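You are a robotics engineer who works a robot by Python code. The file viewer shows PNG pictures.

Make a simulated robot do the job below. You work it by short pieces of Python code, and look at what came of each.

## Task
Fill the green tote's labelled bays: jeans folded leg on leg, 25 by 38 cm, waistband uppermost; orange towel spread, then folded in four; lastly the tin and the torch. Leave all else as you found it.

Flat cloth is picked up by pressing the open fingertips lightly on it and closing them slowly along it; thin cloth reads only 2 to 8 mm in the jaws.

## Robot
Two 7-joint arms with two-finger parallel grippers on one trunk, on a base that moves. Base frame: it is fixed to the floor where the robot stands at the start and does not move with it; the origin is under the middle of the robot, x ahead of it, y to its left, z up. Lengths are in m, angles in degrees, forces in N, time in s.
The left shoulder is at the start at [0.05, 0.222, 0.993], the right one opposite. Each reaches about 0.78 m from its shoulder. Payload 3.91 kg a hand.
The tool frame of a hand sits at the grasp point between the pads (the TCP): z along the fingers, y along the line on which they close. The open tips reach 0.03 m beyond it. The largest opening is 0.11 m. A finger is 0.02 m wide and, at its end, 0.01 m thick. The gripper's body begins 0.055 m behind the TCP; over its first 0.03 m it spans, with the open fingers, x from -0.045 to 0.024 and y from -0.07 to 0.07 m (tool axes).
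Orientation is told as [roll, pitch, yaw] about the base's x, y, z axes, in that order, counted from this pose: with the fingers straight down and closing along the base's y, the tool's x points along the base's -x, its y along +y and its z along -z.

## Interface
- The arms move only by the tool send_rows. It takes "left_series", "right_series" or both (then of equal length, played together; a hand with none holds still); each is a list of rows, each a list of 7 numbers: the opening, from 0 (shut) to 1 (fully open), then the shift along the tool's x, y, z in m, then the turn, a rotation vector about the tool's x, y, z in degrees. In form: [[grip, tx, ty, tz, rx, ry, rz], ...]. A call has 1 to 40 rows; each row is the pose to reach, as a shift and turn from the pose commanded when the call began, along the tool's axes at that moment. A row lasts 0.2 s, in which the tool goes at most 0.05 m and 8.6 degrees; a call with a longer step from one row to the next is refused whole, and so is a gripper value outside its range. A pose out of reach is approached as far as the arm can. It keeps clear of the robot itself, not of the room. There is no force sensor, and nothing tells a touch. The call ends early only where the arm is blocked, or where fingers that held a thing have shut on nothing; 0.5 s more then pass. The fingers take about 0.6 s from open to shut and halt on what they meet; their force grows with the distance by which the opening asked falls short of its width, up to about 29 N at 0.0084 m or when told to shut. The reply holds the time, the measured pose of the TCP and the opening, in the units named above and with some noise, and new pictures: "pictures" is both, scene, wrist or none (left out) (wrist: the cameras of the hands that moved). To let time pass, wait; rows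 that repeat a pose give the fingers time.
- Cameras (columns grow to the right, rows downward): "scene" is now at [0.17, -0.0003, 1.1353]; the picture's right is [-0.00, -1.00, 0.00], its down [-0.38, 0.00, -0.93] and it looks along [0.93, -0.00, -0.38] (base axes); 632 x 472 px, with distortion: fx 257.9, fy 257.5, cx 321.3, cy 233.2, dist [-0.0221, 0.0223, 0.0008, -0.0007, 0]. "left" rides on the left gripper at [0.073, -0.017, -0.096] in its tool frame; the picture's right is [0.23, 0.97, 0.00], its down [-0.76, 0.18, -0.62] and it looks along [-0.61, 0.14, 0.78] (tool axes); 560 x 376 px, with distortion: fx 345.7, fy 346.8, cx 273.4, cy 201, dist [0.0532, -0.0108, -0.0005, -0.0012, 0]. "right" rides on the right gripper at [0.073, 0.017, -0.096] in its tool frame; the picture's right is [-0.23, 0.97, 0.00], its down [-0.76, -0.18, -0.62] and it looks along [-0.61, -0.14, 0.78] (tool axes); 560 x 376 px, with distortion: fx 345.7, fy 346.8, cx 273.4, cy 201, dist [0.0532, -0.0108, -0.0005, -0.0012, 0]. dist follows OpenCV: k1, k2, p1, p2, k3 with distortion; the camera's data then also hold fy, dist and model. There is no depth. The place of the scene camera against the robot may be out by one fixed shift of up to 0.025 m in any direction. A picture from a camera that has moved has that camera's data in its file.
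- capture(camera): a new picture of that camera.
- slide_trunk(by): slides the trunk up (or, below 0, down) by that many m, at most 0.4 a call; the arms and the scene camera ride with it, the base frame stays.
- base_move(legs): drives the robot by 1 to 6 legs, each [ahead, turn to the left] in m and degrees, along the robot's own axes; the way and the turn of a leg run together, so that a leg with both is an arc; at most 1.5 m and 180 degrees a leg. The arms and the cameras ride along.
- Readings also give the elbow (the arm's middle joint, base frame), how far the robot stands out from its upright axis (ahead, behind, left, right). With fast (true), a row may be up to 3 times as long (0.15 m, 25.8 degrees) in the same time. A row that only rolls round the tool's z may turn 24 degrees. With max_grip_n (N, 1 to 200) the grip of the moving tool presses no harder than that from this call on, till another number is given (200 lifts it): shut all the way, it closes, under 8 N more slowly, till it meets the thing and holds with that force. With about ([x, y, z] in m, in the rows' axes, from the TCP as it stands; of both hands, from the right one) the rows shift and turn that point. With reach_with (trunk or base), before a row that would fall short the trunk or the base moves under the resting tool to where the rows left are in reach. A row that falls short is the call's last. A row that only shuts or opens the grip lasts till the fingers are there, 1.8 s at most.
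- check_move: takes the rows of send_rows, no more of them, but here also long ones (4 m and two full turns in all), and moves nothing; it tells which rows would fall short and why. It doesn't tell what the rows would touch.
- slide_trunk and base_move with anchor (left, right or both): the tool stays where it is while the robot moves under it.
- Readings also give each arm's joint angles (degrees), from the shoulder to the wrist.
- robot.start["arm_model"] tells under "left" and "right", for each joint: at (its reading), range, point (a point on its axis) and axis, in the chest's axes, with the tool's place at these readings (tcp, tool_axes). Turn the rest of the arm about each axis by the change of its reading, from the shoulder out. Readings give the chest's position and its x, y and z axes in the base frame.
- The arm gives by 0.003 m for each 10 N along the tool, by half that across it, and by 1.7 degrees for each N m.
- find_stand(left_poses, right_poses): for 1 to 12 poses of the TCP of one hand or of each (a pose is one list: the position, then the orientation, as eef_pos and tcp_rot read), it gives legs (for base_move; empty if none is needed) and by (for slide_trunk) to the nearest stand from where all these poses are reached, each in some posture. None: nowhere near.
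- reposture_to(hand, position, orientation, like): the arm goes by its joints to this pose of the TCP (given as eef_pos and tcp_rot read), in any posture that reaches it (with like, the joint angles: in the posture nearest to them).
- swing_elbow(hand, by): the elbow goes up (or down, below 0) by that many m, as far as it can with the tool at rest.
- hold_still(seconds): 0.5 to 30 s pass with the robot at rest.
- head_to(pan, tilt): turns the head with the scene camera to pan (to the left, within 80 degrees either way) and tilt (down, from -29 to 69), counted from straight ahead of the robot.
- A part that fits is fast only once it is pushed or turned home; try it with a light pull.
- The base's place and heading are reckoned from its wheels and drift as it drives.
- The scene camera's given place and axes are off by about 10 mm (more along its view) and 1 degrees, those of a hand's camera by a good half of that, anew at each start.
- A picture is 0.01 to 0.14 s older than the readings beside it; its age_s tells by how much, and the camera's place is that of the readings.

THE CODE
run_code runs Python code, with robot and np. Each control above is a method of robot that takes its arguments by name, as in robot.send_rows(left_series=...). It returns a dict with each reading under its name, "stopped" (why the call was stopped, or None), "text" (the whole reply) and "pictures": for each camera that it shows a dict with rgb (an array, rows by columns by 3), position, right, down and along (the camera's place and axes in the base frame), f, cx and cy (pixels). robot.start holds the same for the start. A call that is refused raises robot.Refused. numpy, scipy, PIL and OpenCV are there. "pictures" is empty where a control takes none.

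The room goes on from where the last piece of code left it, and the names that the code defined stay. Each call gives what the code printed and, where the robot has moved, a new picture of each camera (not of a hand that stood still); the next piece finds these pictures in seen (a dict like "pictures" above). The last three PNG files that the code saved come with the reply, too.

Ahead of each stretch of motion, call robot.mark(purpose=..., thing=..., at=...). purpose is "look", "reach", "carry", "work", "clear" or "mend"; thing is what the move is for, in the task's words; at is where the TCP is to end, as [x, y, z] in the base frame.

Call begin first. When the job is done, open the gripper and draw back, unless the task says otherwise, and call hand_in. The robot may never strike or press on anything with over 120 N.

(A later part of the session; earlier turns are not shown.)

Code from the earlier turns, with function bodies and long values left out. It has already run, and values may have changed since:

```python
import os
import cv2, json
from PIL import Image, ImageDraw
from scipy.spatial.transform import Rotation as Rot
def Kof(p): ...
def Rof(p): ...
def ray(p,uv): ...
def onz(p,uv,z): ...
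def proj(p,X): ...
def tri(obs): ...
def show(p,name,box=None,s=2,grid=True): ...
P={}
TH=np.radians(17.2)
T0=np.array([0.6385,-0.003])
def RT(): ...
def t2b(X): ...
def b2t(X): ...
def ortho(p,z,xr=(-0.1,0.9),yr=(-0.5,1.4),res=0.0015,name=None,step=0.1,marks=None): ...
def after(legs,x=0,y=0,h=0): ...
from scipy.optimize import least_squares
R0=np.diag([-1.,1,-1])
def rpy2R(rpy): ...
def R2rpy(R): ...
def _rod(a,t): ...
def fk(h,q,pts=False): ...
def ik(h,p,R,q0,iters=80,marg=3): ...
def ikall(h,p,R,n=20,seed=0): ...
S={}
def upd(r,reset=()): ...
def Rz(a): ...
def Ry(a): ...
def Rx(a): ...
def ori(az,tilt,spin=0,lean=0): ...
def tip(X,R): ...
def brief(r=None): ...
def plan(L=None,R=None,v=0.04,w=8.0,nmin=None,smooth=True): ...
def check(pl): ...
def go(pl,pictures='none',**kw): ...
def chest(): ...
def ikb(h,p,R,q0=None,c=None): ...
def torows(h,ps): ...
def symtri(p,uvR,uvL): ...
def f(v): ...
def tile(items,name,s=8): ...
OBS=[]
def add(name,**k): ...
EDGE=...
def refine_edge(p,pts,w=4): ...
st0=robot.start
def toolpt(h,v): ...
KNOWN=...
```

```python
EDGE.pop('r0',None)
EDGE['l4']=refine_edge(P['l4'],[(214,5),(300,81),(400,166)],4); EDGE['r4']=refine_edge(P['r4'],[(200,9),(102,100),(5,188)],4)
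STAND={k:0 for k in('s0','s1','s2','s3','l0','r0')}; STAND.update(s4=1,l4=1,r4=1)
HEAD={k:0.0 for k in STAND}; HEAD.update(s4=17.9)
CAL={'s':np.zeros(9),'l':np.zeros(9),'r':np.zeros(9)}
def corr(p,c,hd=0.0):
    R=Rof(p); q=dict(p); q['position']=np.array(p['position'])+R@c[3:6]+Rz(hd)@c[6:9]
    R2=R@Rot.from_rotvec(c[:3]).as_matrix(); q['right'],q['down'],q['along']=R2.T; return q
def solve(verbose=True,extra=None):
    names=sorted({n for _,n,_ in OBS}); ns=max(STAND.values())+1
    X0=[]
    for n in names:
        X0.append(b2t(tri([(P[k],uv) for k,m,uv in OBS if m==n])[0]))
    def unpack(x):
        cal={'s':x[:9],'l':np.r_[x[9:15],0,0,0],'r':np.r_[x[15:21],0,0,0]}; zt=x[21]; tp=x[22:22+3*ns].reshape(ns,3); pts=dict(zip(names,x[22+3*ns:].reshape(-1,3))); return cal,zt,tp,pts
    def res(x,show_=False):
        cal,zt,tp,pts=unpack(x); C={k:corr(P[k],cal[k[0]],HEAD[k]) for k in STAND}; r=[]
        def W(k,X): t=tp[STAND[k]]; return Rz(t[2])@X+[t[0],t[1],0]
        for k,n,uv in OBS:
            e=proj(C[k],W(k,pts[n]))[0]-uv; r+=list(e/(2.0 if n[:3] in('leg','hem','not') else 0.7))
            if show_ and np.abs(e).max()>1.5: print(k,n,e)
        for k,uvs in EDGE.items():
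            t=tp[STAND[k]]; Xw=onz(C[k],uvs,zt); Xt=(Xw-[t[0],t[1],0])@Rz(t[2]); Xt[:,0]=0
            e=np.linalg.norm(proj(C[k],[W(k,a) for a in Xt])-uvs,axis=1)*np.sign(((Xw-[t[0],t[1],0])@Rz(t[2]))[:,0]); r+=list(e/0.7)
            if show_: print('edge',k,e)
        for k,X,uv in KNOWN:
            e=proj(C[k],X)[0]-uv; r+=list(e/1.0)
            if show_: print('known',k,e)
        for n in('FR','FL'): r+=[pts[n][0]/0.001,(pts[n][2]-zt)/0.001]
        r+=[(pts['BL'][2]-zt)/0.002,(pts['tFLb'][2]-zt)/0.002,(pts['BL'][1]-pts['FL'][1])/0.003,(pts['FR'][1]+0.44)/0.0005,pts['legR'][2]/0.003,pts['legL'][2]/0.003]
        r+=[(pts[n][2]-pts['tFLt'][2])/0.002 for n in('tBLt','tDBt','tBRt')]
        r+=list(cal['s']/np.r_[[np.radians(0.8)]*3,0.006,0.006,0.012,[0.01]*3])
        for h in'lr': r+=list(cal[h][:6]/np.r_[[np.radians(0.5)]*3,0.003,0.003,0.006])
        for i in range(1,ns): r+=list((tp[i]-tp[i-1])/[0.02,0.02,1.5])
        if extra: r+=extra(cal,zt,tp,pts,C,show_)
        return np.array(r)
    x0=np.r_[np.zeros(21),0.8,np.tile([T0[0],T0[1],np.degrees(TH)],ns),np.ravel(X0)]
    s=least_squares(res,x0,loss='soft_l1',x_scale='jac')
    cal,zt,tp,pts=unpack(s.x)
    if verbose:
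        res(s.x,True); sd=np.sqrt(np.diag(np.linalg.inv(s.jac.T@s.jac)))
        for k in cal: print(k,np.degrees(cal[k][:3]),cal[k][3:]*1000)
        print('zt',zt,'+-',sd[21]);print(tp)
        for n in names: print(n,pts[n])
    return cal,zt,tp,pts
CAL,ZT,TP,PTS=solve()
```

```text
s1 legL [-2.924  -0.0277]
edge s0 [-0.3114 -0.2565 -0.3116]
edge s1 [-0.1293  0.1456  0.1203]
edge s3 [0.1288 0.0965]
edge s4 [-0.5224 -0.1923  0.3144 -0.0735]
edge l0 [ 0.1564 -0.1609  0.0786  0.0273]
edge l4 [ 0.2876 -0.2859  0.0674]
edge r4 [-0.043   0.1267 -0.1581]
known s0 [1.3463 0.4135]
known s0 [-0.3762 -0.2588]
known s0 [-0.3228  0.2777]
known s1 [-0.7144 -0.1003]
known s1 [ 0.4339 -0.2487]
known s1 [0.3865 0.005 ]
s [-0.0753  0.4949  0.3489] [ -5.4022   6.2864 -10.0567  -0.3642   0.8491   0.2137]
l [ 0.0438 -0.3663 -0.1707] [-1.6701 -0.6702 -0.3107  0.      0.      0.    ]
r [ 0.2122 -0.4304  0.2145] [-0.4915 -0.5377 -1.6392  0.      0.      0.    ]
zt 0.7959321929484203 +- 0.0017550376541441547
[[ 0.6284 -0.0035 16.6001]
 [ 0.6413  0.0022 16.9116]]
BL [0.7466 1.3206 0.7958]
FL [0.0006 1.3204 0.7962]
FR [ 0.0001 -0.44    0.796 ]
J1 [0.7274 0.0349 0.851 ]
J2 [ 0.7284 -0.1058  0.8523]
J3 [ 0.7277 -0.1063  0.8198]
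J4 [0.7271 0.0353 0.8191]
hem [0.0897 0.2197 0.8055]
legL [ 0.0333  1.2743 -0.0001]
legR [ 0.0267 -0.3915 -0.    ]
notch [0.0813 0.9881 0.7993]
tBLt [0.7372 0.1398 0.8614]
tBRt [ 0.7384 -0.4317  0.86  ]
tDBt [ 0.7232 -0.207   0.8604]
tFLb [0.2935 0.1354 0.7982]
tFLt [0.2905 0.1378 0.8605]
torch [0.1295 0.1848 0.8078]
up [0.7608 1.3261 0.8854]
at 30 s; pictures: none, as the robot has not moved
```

```python
def fix(p,cam): return corr(p,np.r_[CAL[cam[0]][:6],0,0,0])
def settable(t):
    global TH,T0
    T0=np.array(t[:2]);TH=np.radians(t[2])
settable(TP[0]); s3=fix(P['s3'],'s')
def T(p,uv,z): return b2t(onz(p,uv,z))
print('rim',T(s3,[(256.5,199),(246,148.3),(360.8,135.8),(408,175.5),(319.5,141.5),(352.5,182.5),(342,168.5),(388,161.8),(258,197.5),(248,149),(405,174.5)],0.861))
print('floor',T(s3,[(250.5,161),(319,153),(359,148)],0.799))
print('tin',T(s3,[(349.8,201)],0.815))
ortho(s3,0.80,xr=(-0.05,0.8),yr=(-0.5,0.4),res=0.001,name='b.png')
settable(TP[1]); s4=fix(P['s4'],'s')
ortho(s4,0.805,xr=(-0.05,0.8),yr=(0.1,1.4),res=0.001,name='a.png')
brief()
for X in (0.47,0.5,0.53,0.56,0.6):
    pl_=list(t2b([X,0.75+0.22,0.83]))+[0,0,17]; pr_=list(t2b([X,0.75-0.22,0.83]))+[0,0,17]
    r=robot.find_stand(left_poses=[pl_],right_poses=[pr_])
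    if r.get('legs') is not None:
        x,y,h=after(r['legs'],*S['robot x, y, heading']); print(X,'->',b2t([x,y,0]),round(h-np.degrees(TH),1),r['by'])
    else: print(X,None)
```

```text
rim [[ 0.2887  0.1376  0.861 ]
 [ 0.7376  0.1363  0.861 ]
 [ 0.7341 -0.4318  0.861 ]
 [ 0.2879 -0.4284  0.861 ]
 [ 0.7192 -0.2089  0.861 ]
 [ 0.2986 -0.206   0.861 ]
 [ 0.4154 -0.2097  0.861 ]
 [ 0.4183 -0.4144  0.861 ]
 [ 0.2965  0.1318  0.861 ]
 [ 0.7265  0.1283  0.861 ]
 [ 0.2983 -0.4218  0.861 ]]
floor [[ 0.7355  0.1269  0.799 ]
 [ 0.7299 -0.2093  0.799 ]
 [ 0.7317 -0.4271  0.799 ]]
tin [[ 0.2527 -0.1805  0.815 ]]
t 29.9 stopped None
left tcpT [0.0572 1.1329 1.2002] tipT [0.0572 1.1329 1.1702] err [0. 0. 0.] w 0.1101 q [127.9, 66.2, -106.5, 88.7, -75.4, 108.7, 47.6] elb [-0.2012  1.216   1.293 ]
right tcpT [0.0477 0.3725 1.2001] tipT [0.0405 0.3756 1.1711] err [0. 0. 0.] w 0.1101 q [137.3, 58.2, -124.8, 85.1, -56.2, 109.4, 49.0] elb [-0.1765  0.2626  1.331 ]
baseT [-0.3576  0.7274] 1.0 chest z 1.2128 head [0.0, 39.9]
0.47 -> [-0.1327  0.7313  0.    ] 1.0 -0.2
0.5 None
0.53 None
0.56 None
0.6 None
at 30 s; pictures: scene, b.png, a.png
```

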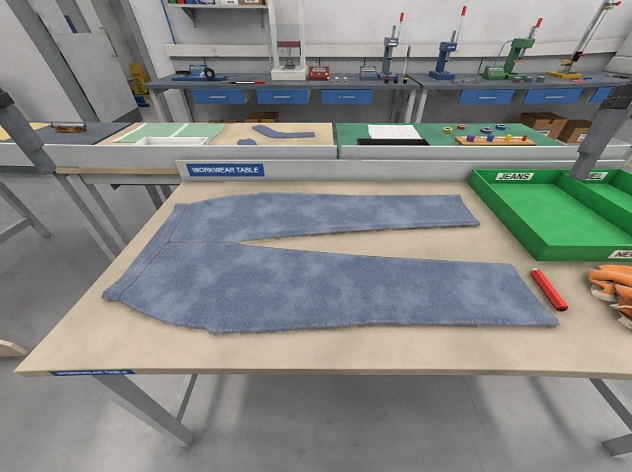

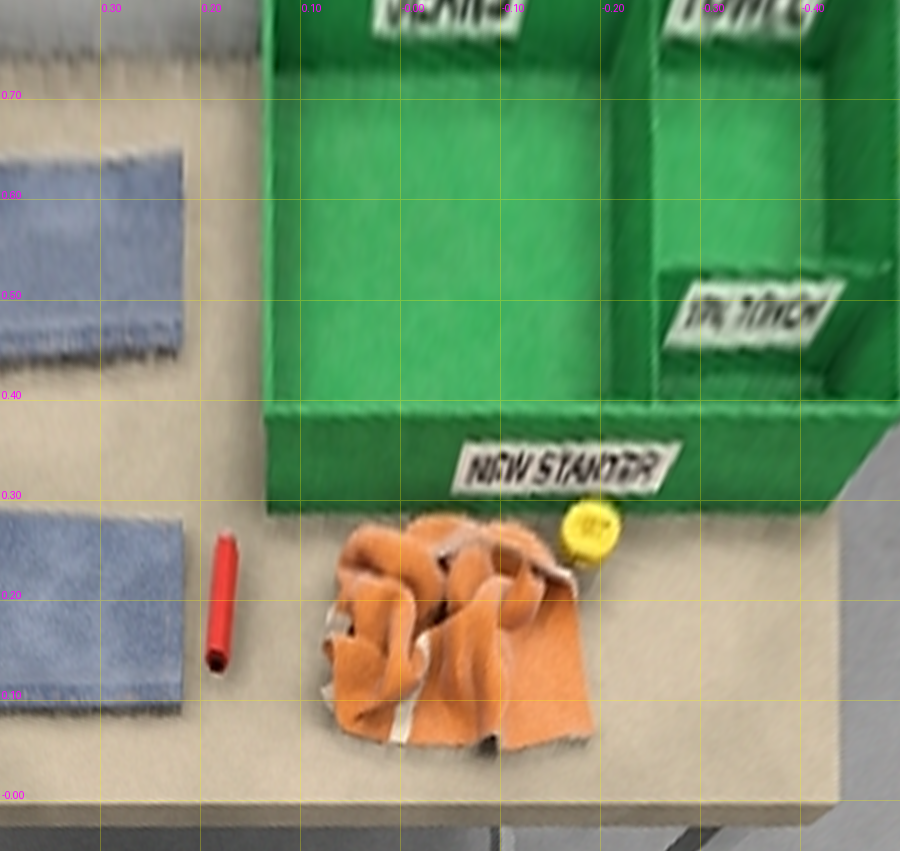

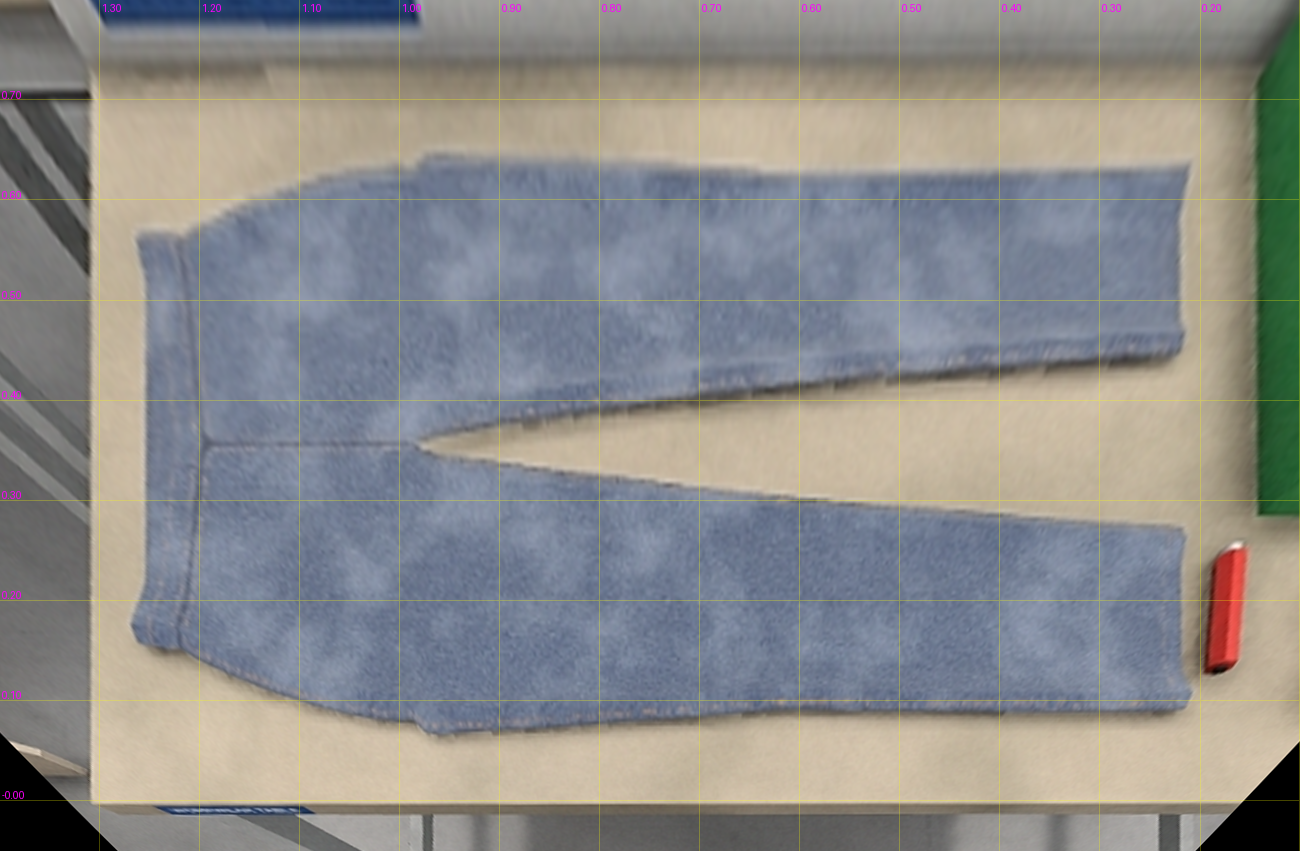

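```python
def cpose(p,R):
    cp,cR=chest(); return cp+cR@np.array(p),cR@R
p,R=cpose([0.42,-0.42,-0.17],Rz(-35)@Ry(42)@Rz(180)@R0)
pl=plan(R=[(p,R,1)]); r=check(pl)
print(ikb('right',p,R))
if 'every row' in r['text']:
    robot.mark(purpose='look',thing='clearance of my chest to the table edge',at=[float(a) for a in p])
    r=go(pl,pictures='wrist'); brief(r); P['r5']=r['pictures']['right']
    show(np.ascontiguousarray(P['r5']['rgb']),'a.png',s=2)
```

```text
5 rows: every row is in reach
(array([ 105.1995,   50.1999, -131.3998,   50.6087,  -43.1062,  111.583 ,   29.1446]), np.float64(9.531555300529483e-05))
t 31.3 stopped None
left tcpT [0.0577 1.1326 1.2001] tipT [0.0578 1.1327 1.1701] err [ 0.5 -0.3 -0.1] w 0.1101 q [127.9, 66.2, -106.5, 88.7, -75.4, 108.6, 47.6] elb [-0.2012  1.216   1.293 ]
right tcpT [0.068  0.3129 1.0424] tipT [0.0514 0.3243 1.0202] err [-0.7  0.  -0.5] w 0.1101 q [103.7, 51.1, -127.7, 50.7, -45.2, 112.5, 30.3] elb [-0.1044  0.2866  1.248 ]
baseT [-0.3575  0.7274] 1.0 chest z 1.2129 head [0.0, 39.9]
at 31 s; pictures: scene, right, a.png
```

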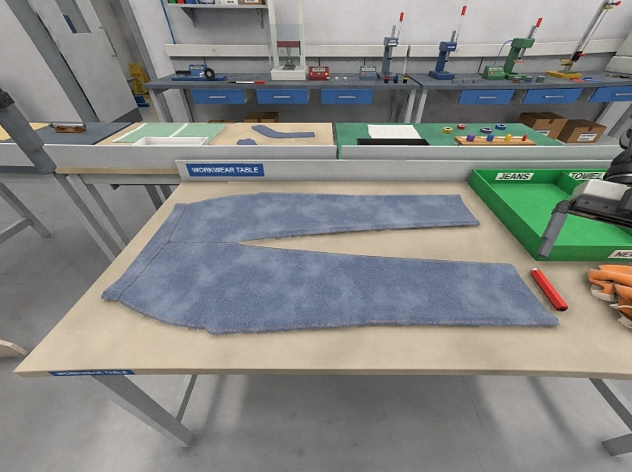

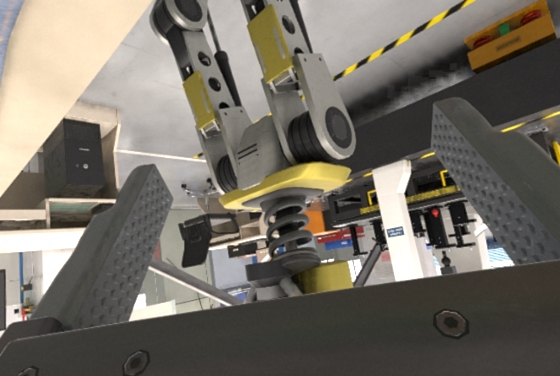

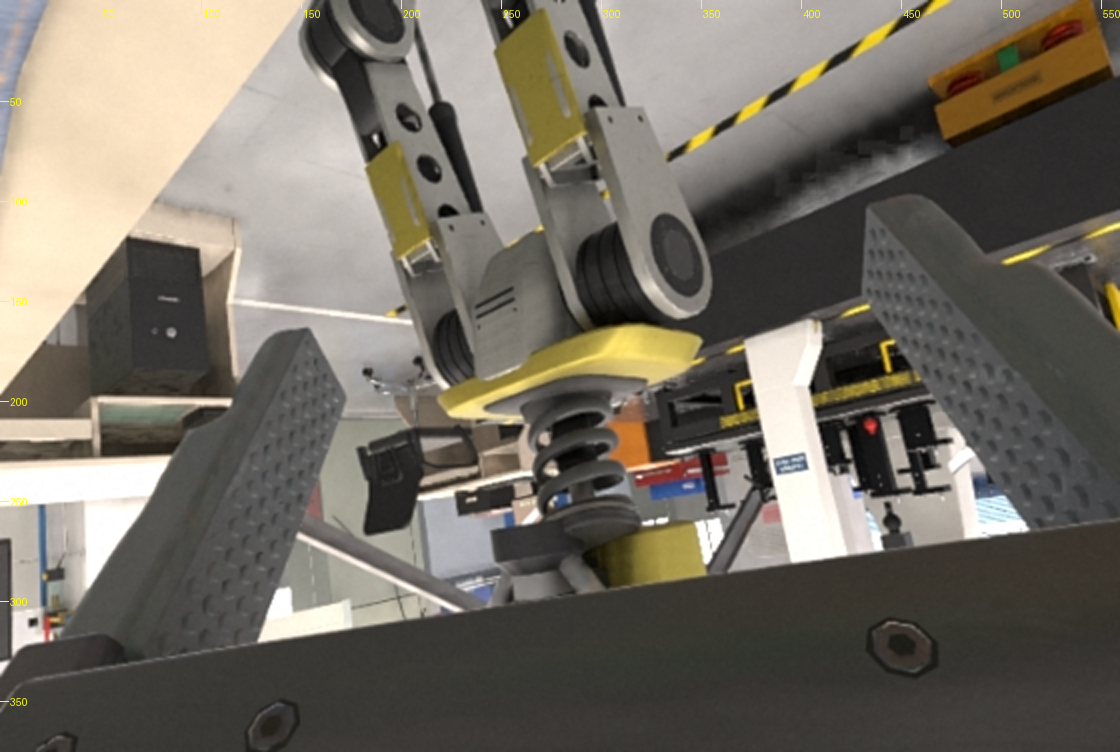

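```python
def sag(p,uv,y=0.0):
    cp,cR=chest(); o=cR.T@(np.array(p['position'])-cp); d=ray(p,uv)@cR
    t=(y-o[1])/d[:,1]; X=o+d*t[:,None]; X[:,2]+=cp[2]; return X
r5=fix(P['r5'],'r')
print('disc',sag(r5,[(246,264),(246,280),(262,262),(255,300)]))
print('spine',sag(r5,[(267,238),(308,222),(285,250),(280,200)]))
print('pelvis',sag(r5,[(255,186),(245,150)]))
cp,cR=chest()
def symc(p,a,b):
    q=dict(p); q['position']=cR.T@(np.array(p['position'])-cp)+[0,0,cp[2]]
    for k in('right','down','along'): q[k]=cR.T@np.array(p[k])
    return symtri(q,a,b)
print('pelvis corner',symc(r5,(300,166),(220,199)),'thigh top',symc(r5,(282,73),(198,130)),'thigh cover low',symc(r5,(270,6),(181,81)))
print('knee',symc(fix(P['r4'],'r'),(266,44),(172,110)))
show(P['r5'],'a.png',box=(140,150,420,320),s=5)
```

```text
disc [[0.0834 0.     1.0539]
 [0.0886 0.     1.0824]
 [0.0426 0.     1.0546]
 [0.0737 0.     1.1207]]
spine [[ 0.0194  0.      1.0089]
 [-0.1194  0.      0.9795]
 [-0.0274  0.      1.037 ]
 [-0.0369  0.      0.9289]]
pelvis [[0.031  0.     0.9008]
 [0.0438 0.     0.8247]]
pelvis corner [ 0.0295 -0.1236  0.8975] thigh top [ 0.0544 -0.1388  0.7283] thigh cover low [ 0.0734 -0.1505  0.6064]
knee [ 0.1206 -0.1647  0.459 ]
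at 31 s; pictures: a.png
```

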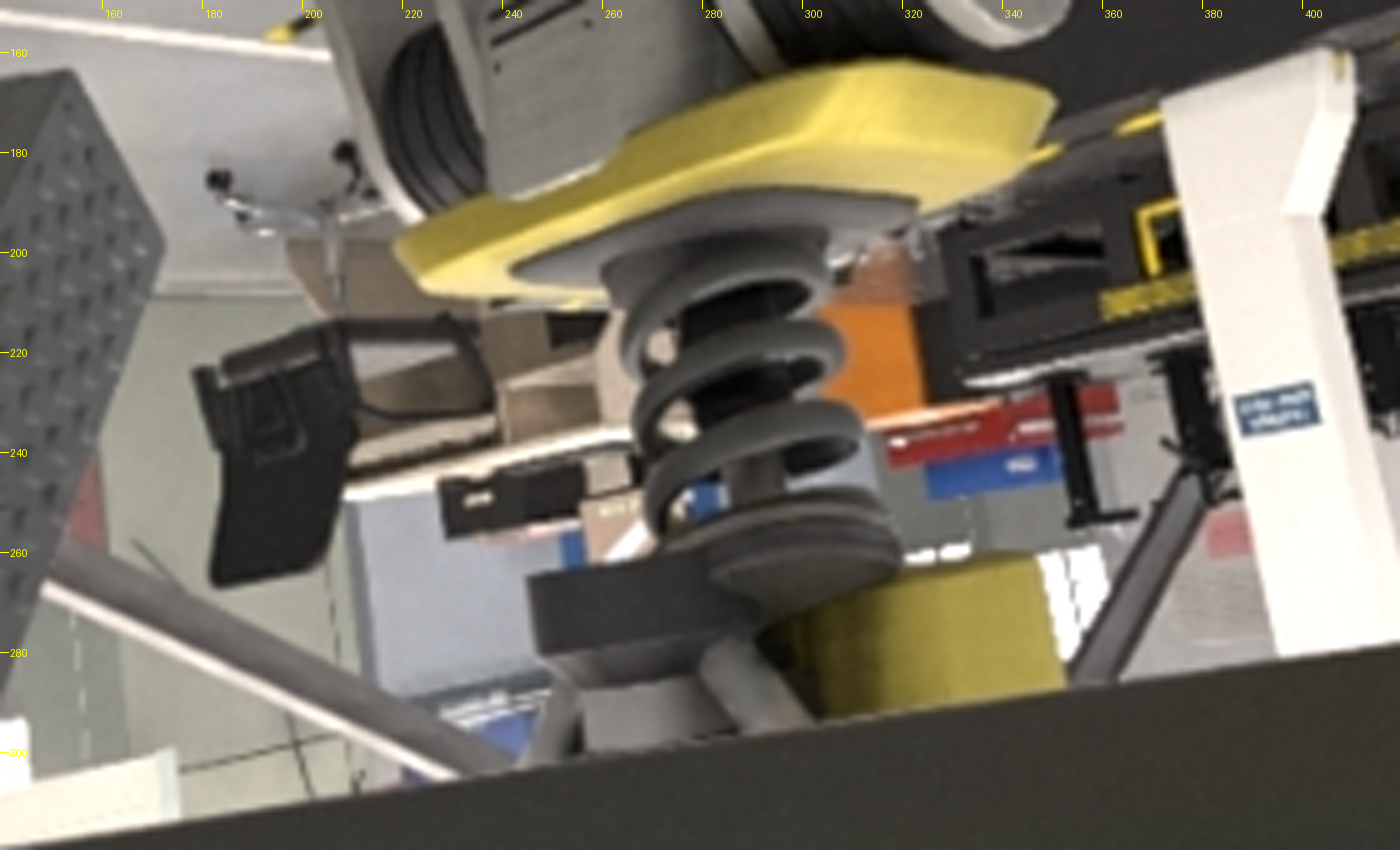

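```python
robot.mark(purpose='reach',thing='jeans, far leg (drive up to the table)',at=[float(a) for a in t2b([0.32,0.31,1.04])])
t0=S['t']
r=upd(robot.base_move(legs=[[0.245,-1.0]]),('left','right')); brief(r); print(S['t']-t0)
P['s6']=r['pictures']['scene']
def edge_fit(p,ys=(0.3,1.2),n=12,w=5,z=None,Xl=0.0):
    z=ZT if z is None else z
    uv=proj(p,t2b([[Xl,y,z] for y in np.linspace(*ys,n)])); H,W=p['rgb'].shape[:2]
    uv=uv[(uv[:,0]>6)&(uv[:,0]<W-6)&(uv[:,1]>6)&(uv[:,1]<H-6)]
    if len(uv)<2: return None
    return T(p,refine_edge(p,uv,w),z)
s6=fix(P['s6'],'s'); ortho(s6,0.805,xr=(-0.05,0.8),yr=(0.1,1.4),res=0.001,name='a.png')
print(edge_fit(s6,Xl=0.7466,ys=(0.3,1.25),w=3))
cp,cR=chest()
for cz in (1.0,1.03,1.06):
  for h,X,az,tl in(('left',[0.582,1.13,0.80],15,28),('right',[0.603,0.30,0.80],-15,35)):
    R=ori(az,tl,180); q,e=ikb(h,tip(X,R),R,c=(np.r_[cp[:2],cz],cR)); print(cz,h,np.round(q),round(e,4))
```

```text
t 32.9 stopped None
left tcpT [0.3147 1.131  1.1991] tipT [0.3146 1.1311 1.1691] err [0. 0. 0.] w 0.1101 q [127.9, 66.1, -106.5, 88.6, -75.3, 108.7, 47.6] elb [0.0553 1.2174 1.293 ]
right tcpT [0.3148 0.3112 1.0418] tipT [0.2983 0.3227 1.0195] err [0. 0. 0.] w 0.1101 q [103.8, 51.1, -127.8, 50.8, -45.3, 112.3, 30.4] elb [0.1401 0.2865 1.249 ]
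baseT [-0.1089  0.7272] -0.0 chest z 1.2128 head [0.0, 40.0]
1.5999999999999979
[[0.7501 0.2987 0.7959]
 [0.7501 0.3853 0.7959]
 [0.7318 0.4761 0.7959]
 [0.7319 0.5614 0.7959]
 [0.7319 0.6466 0.7959]
 [0.7319 0.7319 0.7959]
 [0.7587 0.819  0.7959]
 [0.7599 0.9065 0.7959]
 [0.7319 0.9876 0.7959]
 [0.7319 1.0729 0.7959]
 [0.7319 1.1582 0.7959]
 [0.7319 1.2434 0.7959]]
1.0 left [  96.   36. -108.   44.  -88.   58.   25.] 0.0
1.0 right [ 100.   35. -125.   40.  -73.   44.   21.] 0.0001
1.03 left [  93.   36. -108.   43.  -88.   55.   25.] 0.0001
1.03 right [  96.   34. -126.   39.  -73.   41.   21.] 0.0002
1.06 left [  90.   35. -109.   42.  -88.   51.   25.] 0.0003
1.06 right [  92.   33. -125.   36.  -72.   39.   20.] 0.0
at 33 s; pictures: scene, right, left, a.png
```

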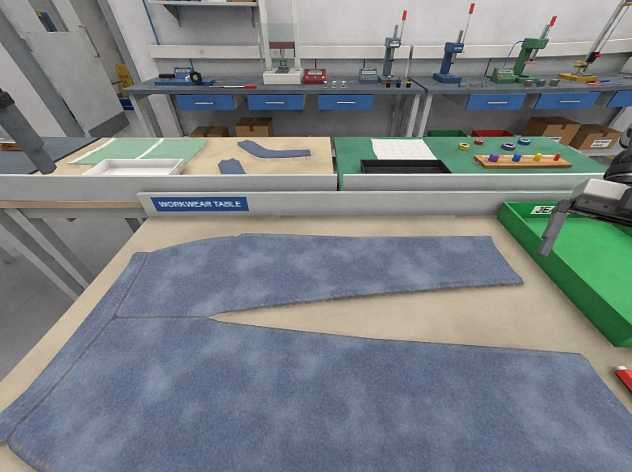

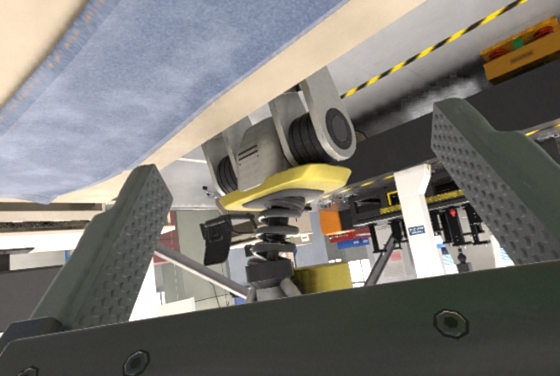

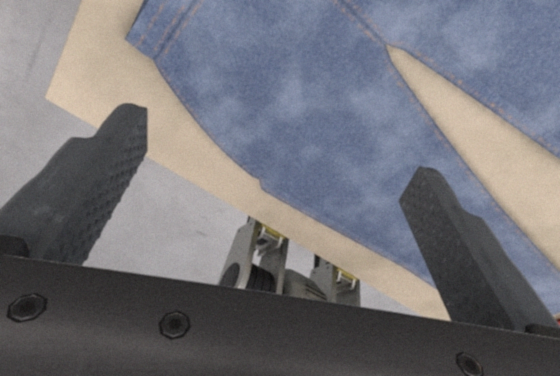

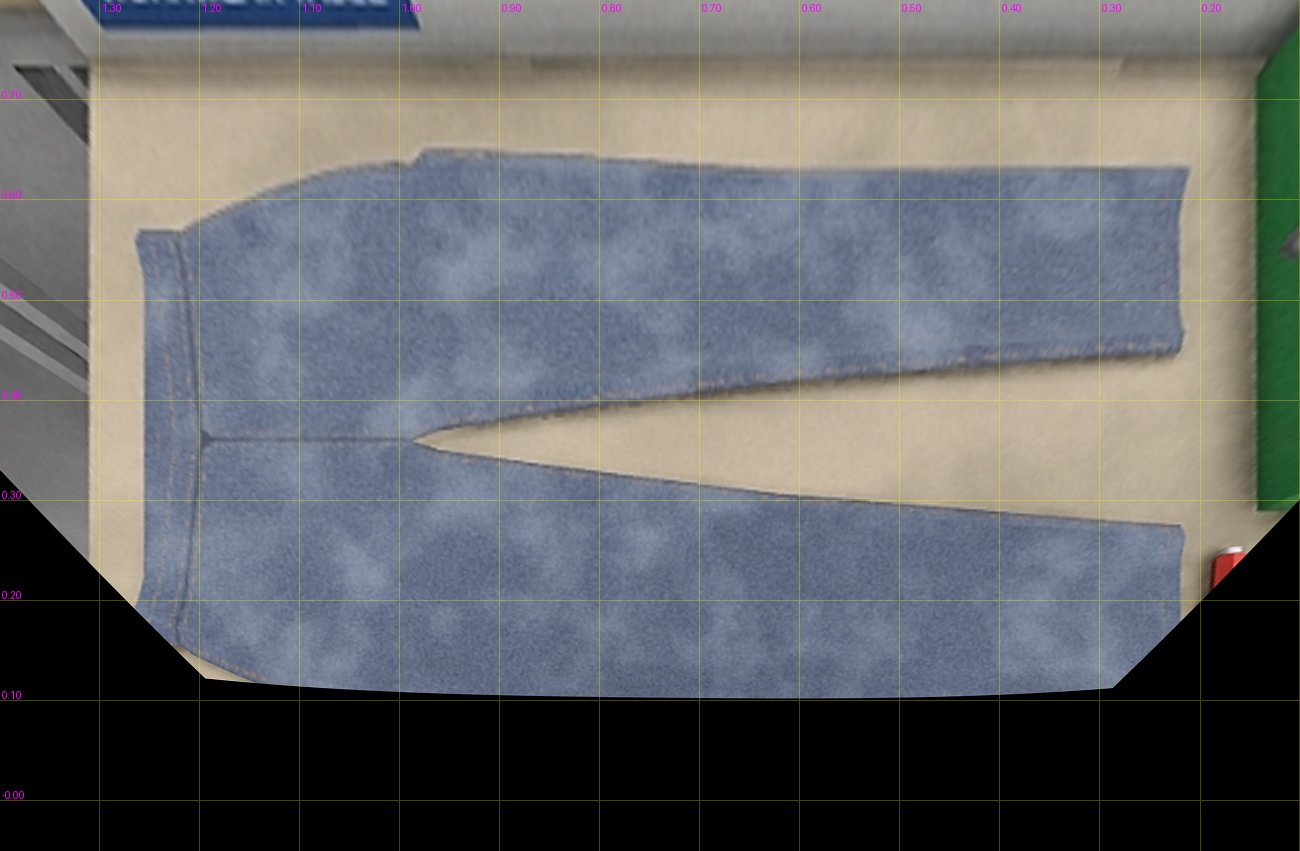

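```python
RL=ori(16,28,180); RR=ori(-10,36,180)
GL=np.array([0.584,1.13,0.80]); GR=np.array([0.603,0.30,0.80])
dz=0.13
pl=plan(L=[(tip(GL+[-0.03,0,0.07+dz],RL),RL,0.75)],R=[(tip([0.42,0.31,1.03],ori(-20,0,180)),ori(-20,0,180),0.85),(tip(GR+[-0.03,0,0.07+dz],RR),RR,0.75)][1:])
r=check(pl)
if 'every row' in r['text']:
    robot.mark(purpose='reach',thing='jeans, far leg',at=[float(a) for a in tip(GR+[-0.03,0,0.07],RR)])
    r=go(pl)
    r=upd(robot.slide_trunk(by=-dz),('left','right')); brief(r)
```

```text
11 rows: every row is in reach
t 38.2 stopped None
left tcpT [0.5391 1.1257 0.8993] tipT [0.5528 1.1295 0.8729] err [0. 0. 0.] w 0.0819 q [98.1, 43.6, -110.1, 58.2, -92.8, 56.5, 34.3] elb [0.1701 1.1449 1.108 ]
right tcpT [0.5542 0.3031 0.8967] tipT [0.5715 0.2999 0.8725] err [0. 0. 0.] w 0.0824 q [102.7, 44.5, -124.8, 56.4, -82.3, 40.2, 24.4] elb [0.1645 0.3115 1.121 ]
baseT [-0.1088  0.7273] -0.0 chest z 1.0826 head [0.0, 39.9]
at 38 s; pictures: scene, right, left
```

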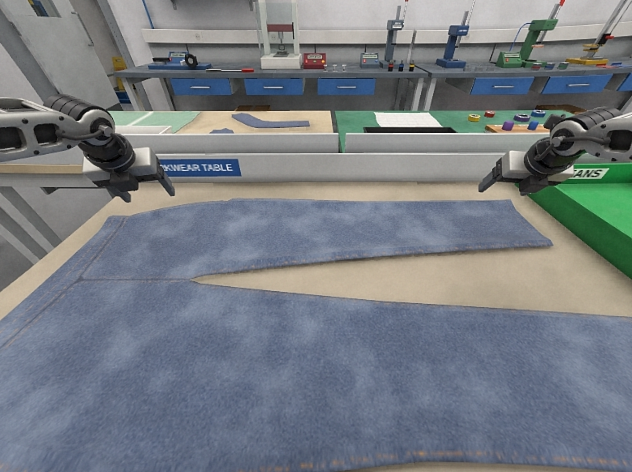

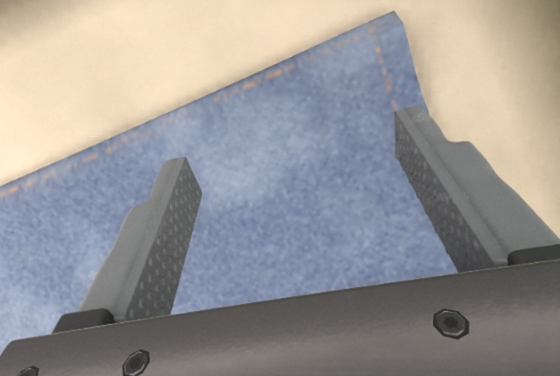

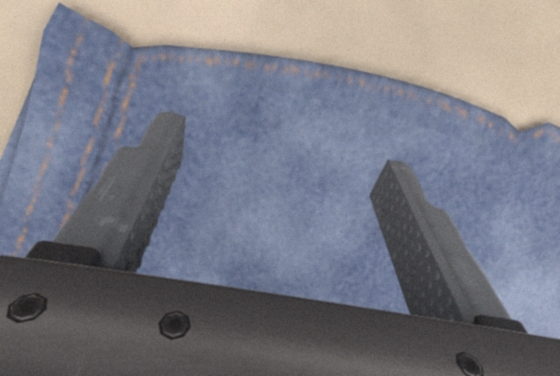

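```python
P['l7']=seen['left'];P['r7']=seen['right'];P['s7']=seen['scene']
l7=fix(P['l7'],'l');r7=fix(P['r7'],'r');s7=fix(P['s7'],'s');s6=fix(P['s6'],'s')
print(tri([(r7,(395,12)),(s6,(491,236.5)),(s7,(511,199.5))]),b2t(tri([(r7,(395,12)),(s6,(491,236.5)),(s7,(511,199.5))])[0]))
print(b2t(tri([(l7,(60,4)),(s6,(133,253)),(s7,(110,216))])[0]))
print(T(l7,[(60,4),(133,47),(250,51),(380,77),(515,128)],0.806)); print(T(r7,[(395,12),(200,104),(0,187)],0.806))
def contacts(X,R,wd=0.082):
    c=t2b(X); return [b2t(c+s*(wd/2+0.005)*R[:,1]) for s in(1,-1)]
print(contacts(GL,RL),contacts(GR,RR))
# fold path test
def foldpath():
    L=[];R=[]
    for (xl,zl,al,tl),(xr,zr,ar,tr) in zip([(0.55,0.90,14,34),(0.45,0.985,6,42),(0.30,1.005,-4,45),(0.19,0.94,-10,45),(0.15,0.835,-14,45)],
                                           [(0.56,0.90,-8,40),(0.44,0.975,-4,44),(0.29,0.985,0,45),(0.17,0.925,4,45),(0.115,0.835,6,45)]):
        a=ori(al,tl,180);b=ori(ar,tr,180); L.append((tip([xl,1.11,zl],a),a,None));R.append((tip([xr,0.32,zr],b),b,None))
    return L,R
L,R=foldpath(); pl=plan(L=L,R=R,v=0.03); check(pl)
for h in pl:
    q=S[h+'_joint angles']
    for i,(p,R_,g) in enumerate(pl[h]):
        q,e=ikb(h,p,R_,q)
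        if i%4==0 or i==len(pl[h])-1: print(h,np.round(q),round(e,4),fk(h,q,True)[2][3])
```

```text
(array([1.1797, 0.3889, 0.8088]), [array([4.2, 2.1]), array([-0.3, -0.8]), array([-0.7,  0.4])]) [0.6276 0.2134 0.8088]
[0.5675 1.264  0.8034]
[[0.5691 1.259  0.806 ]
 [0.568  1.2198 0.806 ]
 [0.5976 1.1633 0.806 ]
 [0.6221 1.0885 0.806 ]
 [0.6369 0.9947 0.806 ]]
[[0.6307 0.2142 0.806 ]
 [0.6282 0.3392 0.806 ]
 [0.6293 0.4882 0.806 ]]
[array([0.5967, 1.0858, 0.8   ]), array([0.5713, 1.1742, 0.8   ])] [array([0.595 , 0.2547, 0.8   ]), array([0.611 , 0.3453, 0.8   ])]
22 rows: left hand would fall short: row 17, 18, 19, 20, 21, 22 (row 17: joint 4 at its end (1 is at the shoulder); short by 0.01 m and 0.0 degrees; another posture of the arm reaches the last pose; with reach_with the robot looks for a place from which the rows are in reach)
right hand would fall short: row 18, 19, 20, 21 (row 18: joint 4 at its end (1 is at the shoulder); short by 0.026 m and 1.0 degrees; another posture of the arm reaches the last pose; with reach_with the robot looks for a place from which the rows are in reach)
left [ 100.   45. -111.   64.  -97.   55.   39.] 0.0 [0.2697 0.4214 0.0327]
left [ 112.   60. -112.   90. -105.   58.   45.] 0.0 [0.2072 0.4697 0.0552]
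left [ 121.   81. -110.  114. -107.   64.   41.] 0.0 [0.1106 0.5129 0.0291]
left [ 127.  102. -104.  132. -101.   72.   28.] 0.0 [ 0.017   0.5171 -0.0313]
left [ 130.  128. -103.  141.  -93.   77.    6.] 0.0142 [-0.0747  0.4691 -0.1118]
left [ 105.  144. -112.  141.  -90.   48.  -22.] 0.0165 [-0.1707  0.4122 -0.0649]
left [  99.  144. -119.  141.  -95.   39.  -24.] 0.008 [-0.176   0.4114 -0.0464]
right [ 106.   46. -127.   62.  -86.   39.   29.] 0.0 [ 0.263  -0.4253  0.0488]
right [ 125.   63. -132.   91. -100.   44.   40.] 0.0 [ 0.1806 -0.4797  0.0752]
right [ 141.   87. -131.  115. -108.   59.   36.] 0.0 [ 0.081  -0.5185  0.0169]
right [ 146.  111. -121.  132. -107.   78.   24.] 0.0 [ 0.0069 -0.5059 -0.0816]
right [ 141.  138. -107.  141.  -99.   86.    1.] 0.0115 [-0.0769 -0.4348 -0.1665]
right [  67.  144. -104.  141.  -68.   15.  -37.] 0.0131 [-0.1631 -0.4128  0.0852]
right [  66.  143. -112.  141.  -74.    9.  -37.] 0.0061 [-0.1588 -0.4178  0.0846]
at 38 s; pictures: scene
```

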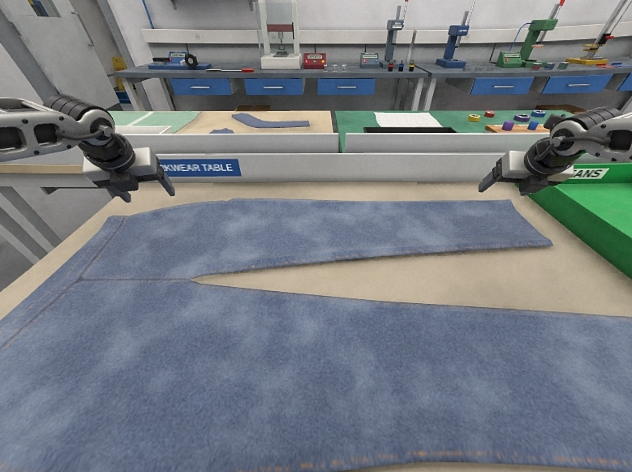

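```python
def low(X,R):
    "TCP such that the lowest corner line of the fingertips is at table point X"
    s=-np.sign(R[2,0]) if abs(R[2,0])>0.03 else 0
    return t2b(X)-0.03*R[:,2]-s*0.009*R[:,0]
GL=np.array([0.589,1.13,0]); GR=np.array([0.603,0.30,0])
def Z(X,z): return np.array([X[0],X[1],z])
robot.mark(purpose='reach',thing='jeans, far leg',at=[float(a) for a in low(Z(GR,0.798),RR)])
pl=plan(L=[(low(Z(GL,0.825),RL),RL,None),(low(Z(GL,0.801),RL),RL,None)],R=[(low(Z(GR,0.825),RR),RR,None),(low(Z(GR,0.801),RR),RR,None)],v=[0.025,0.008])
r=go(pl,pictures='wrist'); brief(r); print(S['left_tcp_rot'],R2rpy(RL),S['right_tcp_rot'],R2rpy(RR))
```

```text
t 39.8 stopped None
left tcpT [0.5829 1.1291 0.8333] tipT [0.5966 1.1329 0.8069] err [-0.2  0.8  1.6] w 0.0819 q [84.5, 26.8, -104.1, 24.5, -84.3, 51.5, 16.1] elb [0.2154 1.0705 1.052 ]
right tcpT [0.5928 0.3018 0.8322] tipT [0.6102 0.2987 0.808 ] err [-0.1 -0.   1.6] w 0.0824 q [85.3, 30.8, -114.5, 26.4, -70.6, 38.6, 5.3] elb [0.2068 0.3718 1.053 ]
baseT [-0.1088  0.7273] -0.0 chest z 1.0829 head [0.0, 39.9]
[0.2, 28.2, -147.1] [   0.       28.     -147.0884] [0.1, 36.3, -173.0] [   0.       36.     -173.0884]
at 40 s; pictures: scene, right, left
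```

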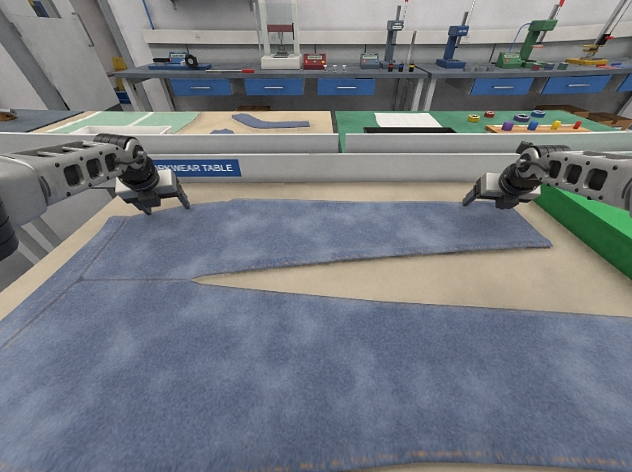

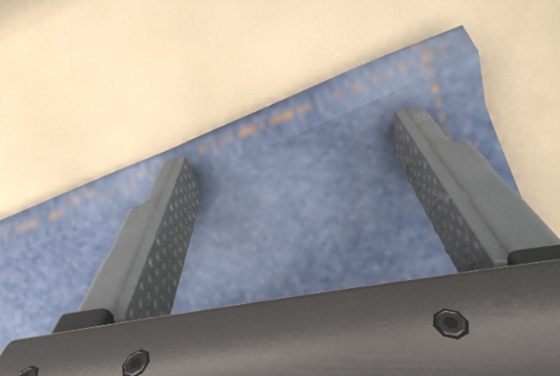

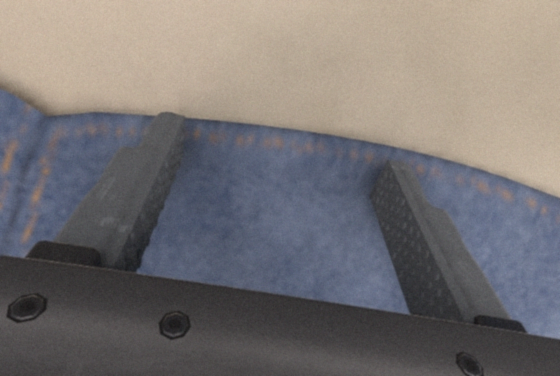

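```python
robot.mark(purpose='work',thing='jeans, pinch the far edge',at=[float(a) for a in low(Z(GR,0.800),RR)])
pl=plan(L=[(low(Z(GL,0.800),RL),RL,0.68),(None,None,0.0),(None,None,0.0)],R=[(low(Z(GR,0.800),RR),RR,0.68),(None,None,0.0),(None,None,0.0)],nmin=[1,9,1])
r=go(pl,pictures='wrist'); brief(r)
```

```text
t 44.7 stopped None
left tcpT [0.584  1.1219 0.8332] tipT [0.5977 1.1253 0.8067] err [ 0.9 -6.4  2.5] w 0.005 q [84.5, 26.4, -103.9, 24.5, -84.0, 51.6, 16.1] elb [0.2168 1.068  1.052 ]
right tcpT [0.5941 0.3076 0.8324] tipT [0.6118 0.305  0.8083] err [1.3 5.8 2.8] w 0.0058 q [85.3, 30.8, -113.9, 26.9, -70.1, 38.3, 5.1] elb [0.2068 0.3718 1.053 ]
baseT [-0.1088  0.7273] -0.0 chest z 1.0827 head [0.0, 39.9]
at 45 s; pictures: scene, right, left
```

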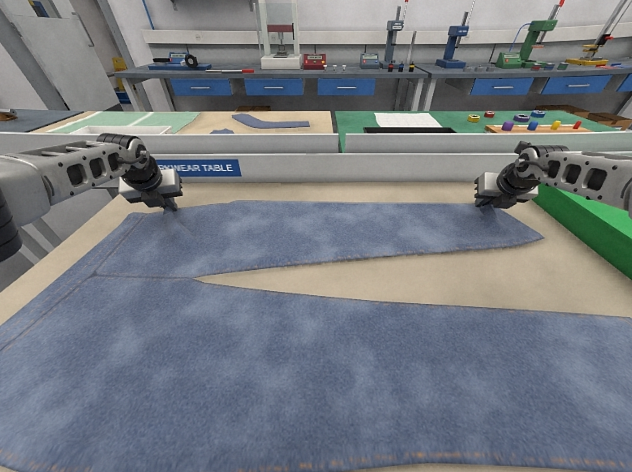

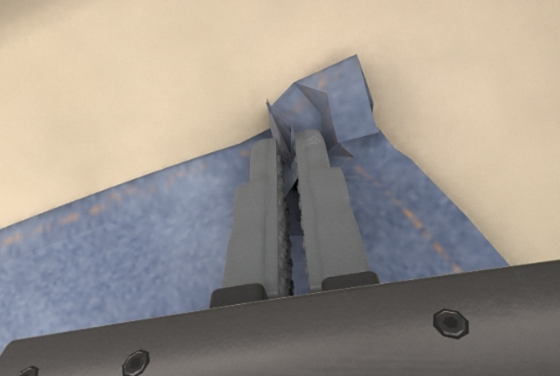

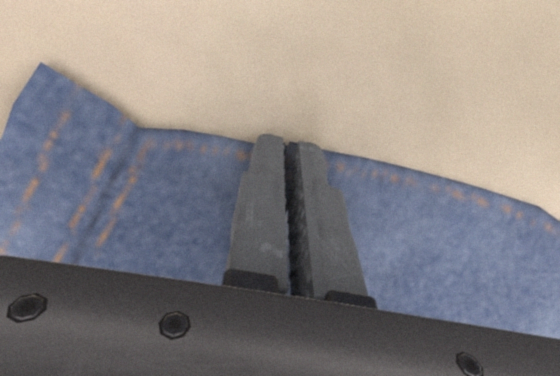

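```python
def wp(X,az,tilt,spin=180,g=None,lean=0):
    R=ori(az,tilt,spin,lean); return (low(np.array(X,float),R),R,g)
L=[wp([0.572,1.121,0.86],14,30),wp([0.52,1.12,0.94],8,36),wp([0.45,1.12,0.99],4,42)]
R=[wp([0.582,0.309,0.86],-8,38),wp([0.52,0.31,0.94],-5,41),wp([0.45,0.31,0.99],-2,44)]
pl=plan(L=L,R=R,v=0.022); 
robot.mark(purpose='work',thing='jeans, fold far leg onto near leg',at=[float(a) for a in R[-1][0]])
r=go(pl); brief(r)
```

```text
t 47.6 stopped None
left tcpT [0.4375 1.1173 1.0159] tipT [0.4574 1.1185 0.9935] err [ 0.8 -1.8 -2.4] w 0.0043 q [116.0, 70.8, -107.7, 100.0, -104.4, 60.6, 37.5] elb [0.0499 1.2274 1.128 ]
right tcpT [0.4352 0.3114 1.0156] tipT [0.4561 0.3109 0.9941] err [-0.4  0.9 -2.2] w 0.005 q [128.2, 73.8, -122.9, 98.1, -99.6, 52.7, 29.8] elb [0.0281 0.2275 1.135 ]
baseT [-0.1088  0.7273] -0.0 chest z 1.0827 head [0.0, 39.9]
at 48 s; pictures: scene, right, left
```

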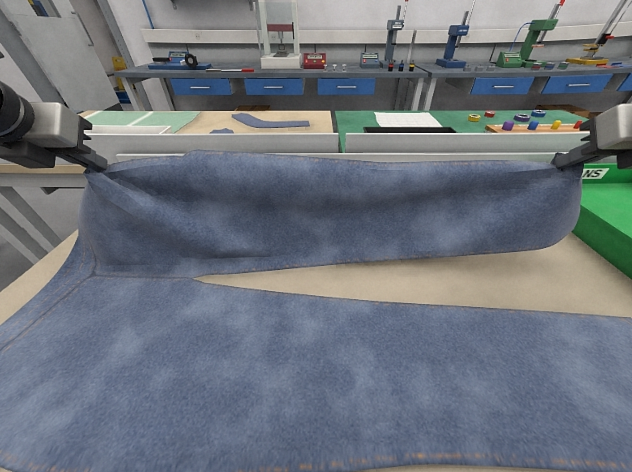

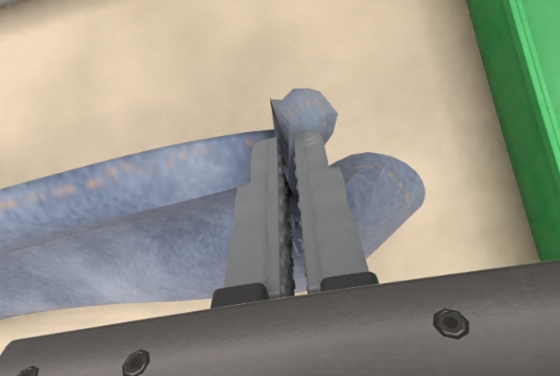

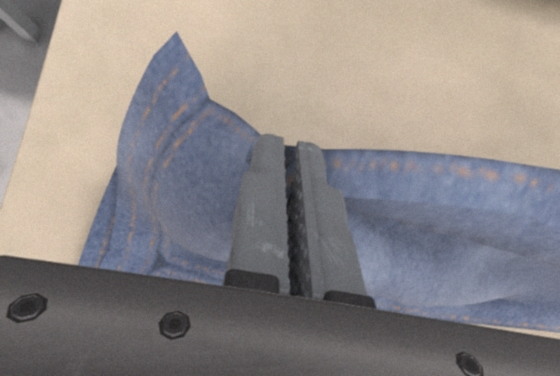

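```python
robot.mark(purpose='work',thing='jeans, fold far leg onto near leg',at=[float(a) for a in t2b([0.255,0.31,1.016])])
r=upd(robot.base_move(legs=[[-0.175,0]]),('left','right')); brief(r)
```

```text
t 50.1 stopped None
left tcpT [0.2636 1.1175 1.0161] tipT [0.2835 1.1188 0.9937] err [0. 0. 0.] w 0.0043 q [115.9, 70.8, -107.7, 100.0, -104.3, 60.6, 37.4] elb [-0.1234  1.2279  1.128 ]
right tcpT [0.2618 0.3116 1.016 ] tipT [0.2827 0.311  0.9945] err [0. 0. 0.] w 0.005 q [128.2, 73.8, -122.9, 98.1, -99.6, 52.7, 29.8] elb [-0.1455  0.227   1.135 ]
baseT [-0.2789  0.7294] 0.3 chest z 1.0827 head [0.0, 39.9]
at 50 s; pictures: scene, right, left
```

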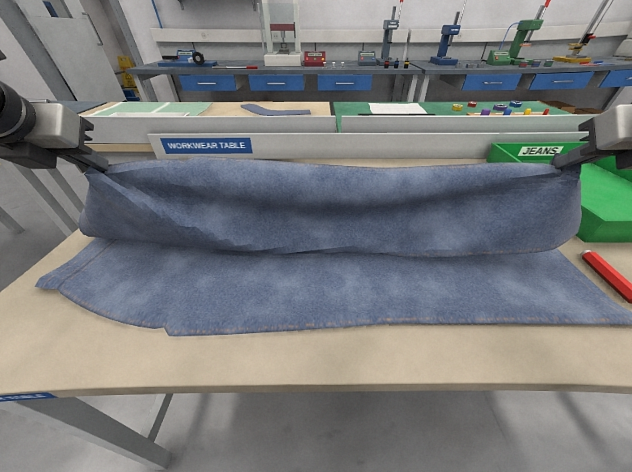

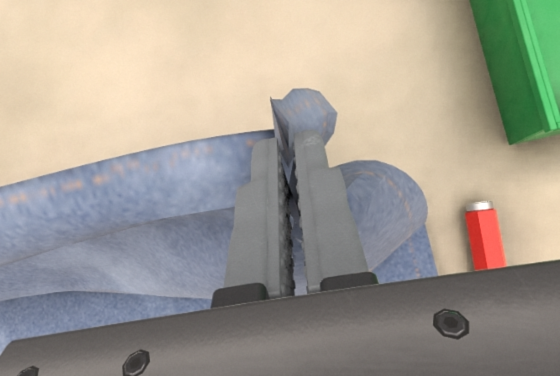

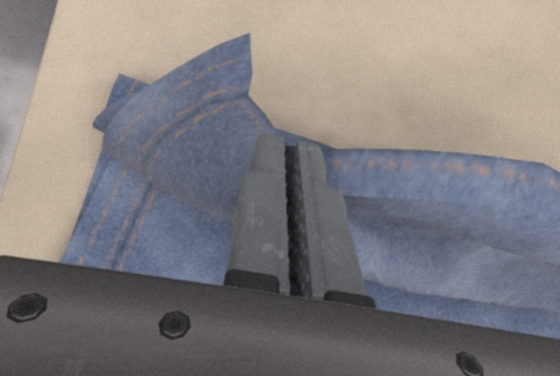

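```python
def look(name='a.png',z=0.805,xr=(-0.05,0.8),yr=(0.1,1.4),res=0.001,p=None,cam='s',**k):
    q=fix(p or seen[{'s':'scene','l':'left','r':'right'}[cam]],cam); ortho(q,z,xr=xr,yr=yr,res=res,name=name,**k); return q
s8=look(xr=(-0.05,0.5)); print(edge_fit(s8,ys=(0.45,1.05),n=6))
print(T(s8,[(120,241),(240,252),(400,256),(540,251)],0.815))
show(seen['scene'],'b.png',box=(0,120,632,400),s=2.4)
```

```text
[[0.0033 0.4479 0.7959]
 [0.0033 0.5688 0.7959]
 [0.0031 0.6897 0.7959]
 [0.0029 0.8105 0.7959]
 [0.0028 0.9312 0.7959]
 [0.0031 1.0522 0.7959]]
[[0.2854 1.171  0.815 ]
 [0.2489 0.9011 0.815 ]
 [0.2347 0.5719 0.815 ]
 [0.2474 0.2742 0.815 ]]
at 50 s; pictures: a.png, b.png
```

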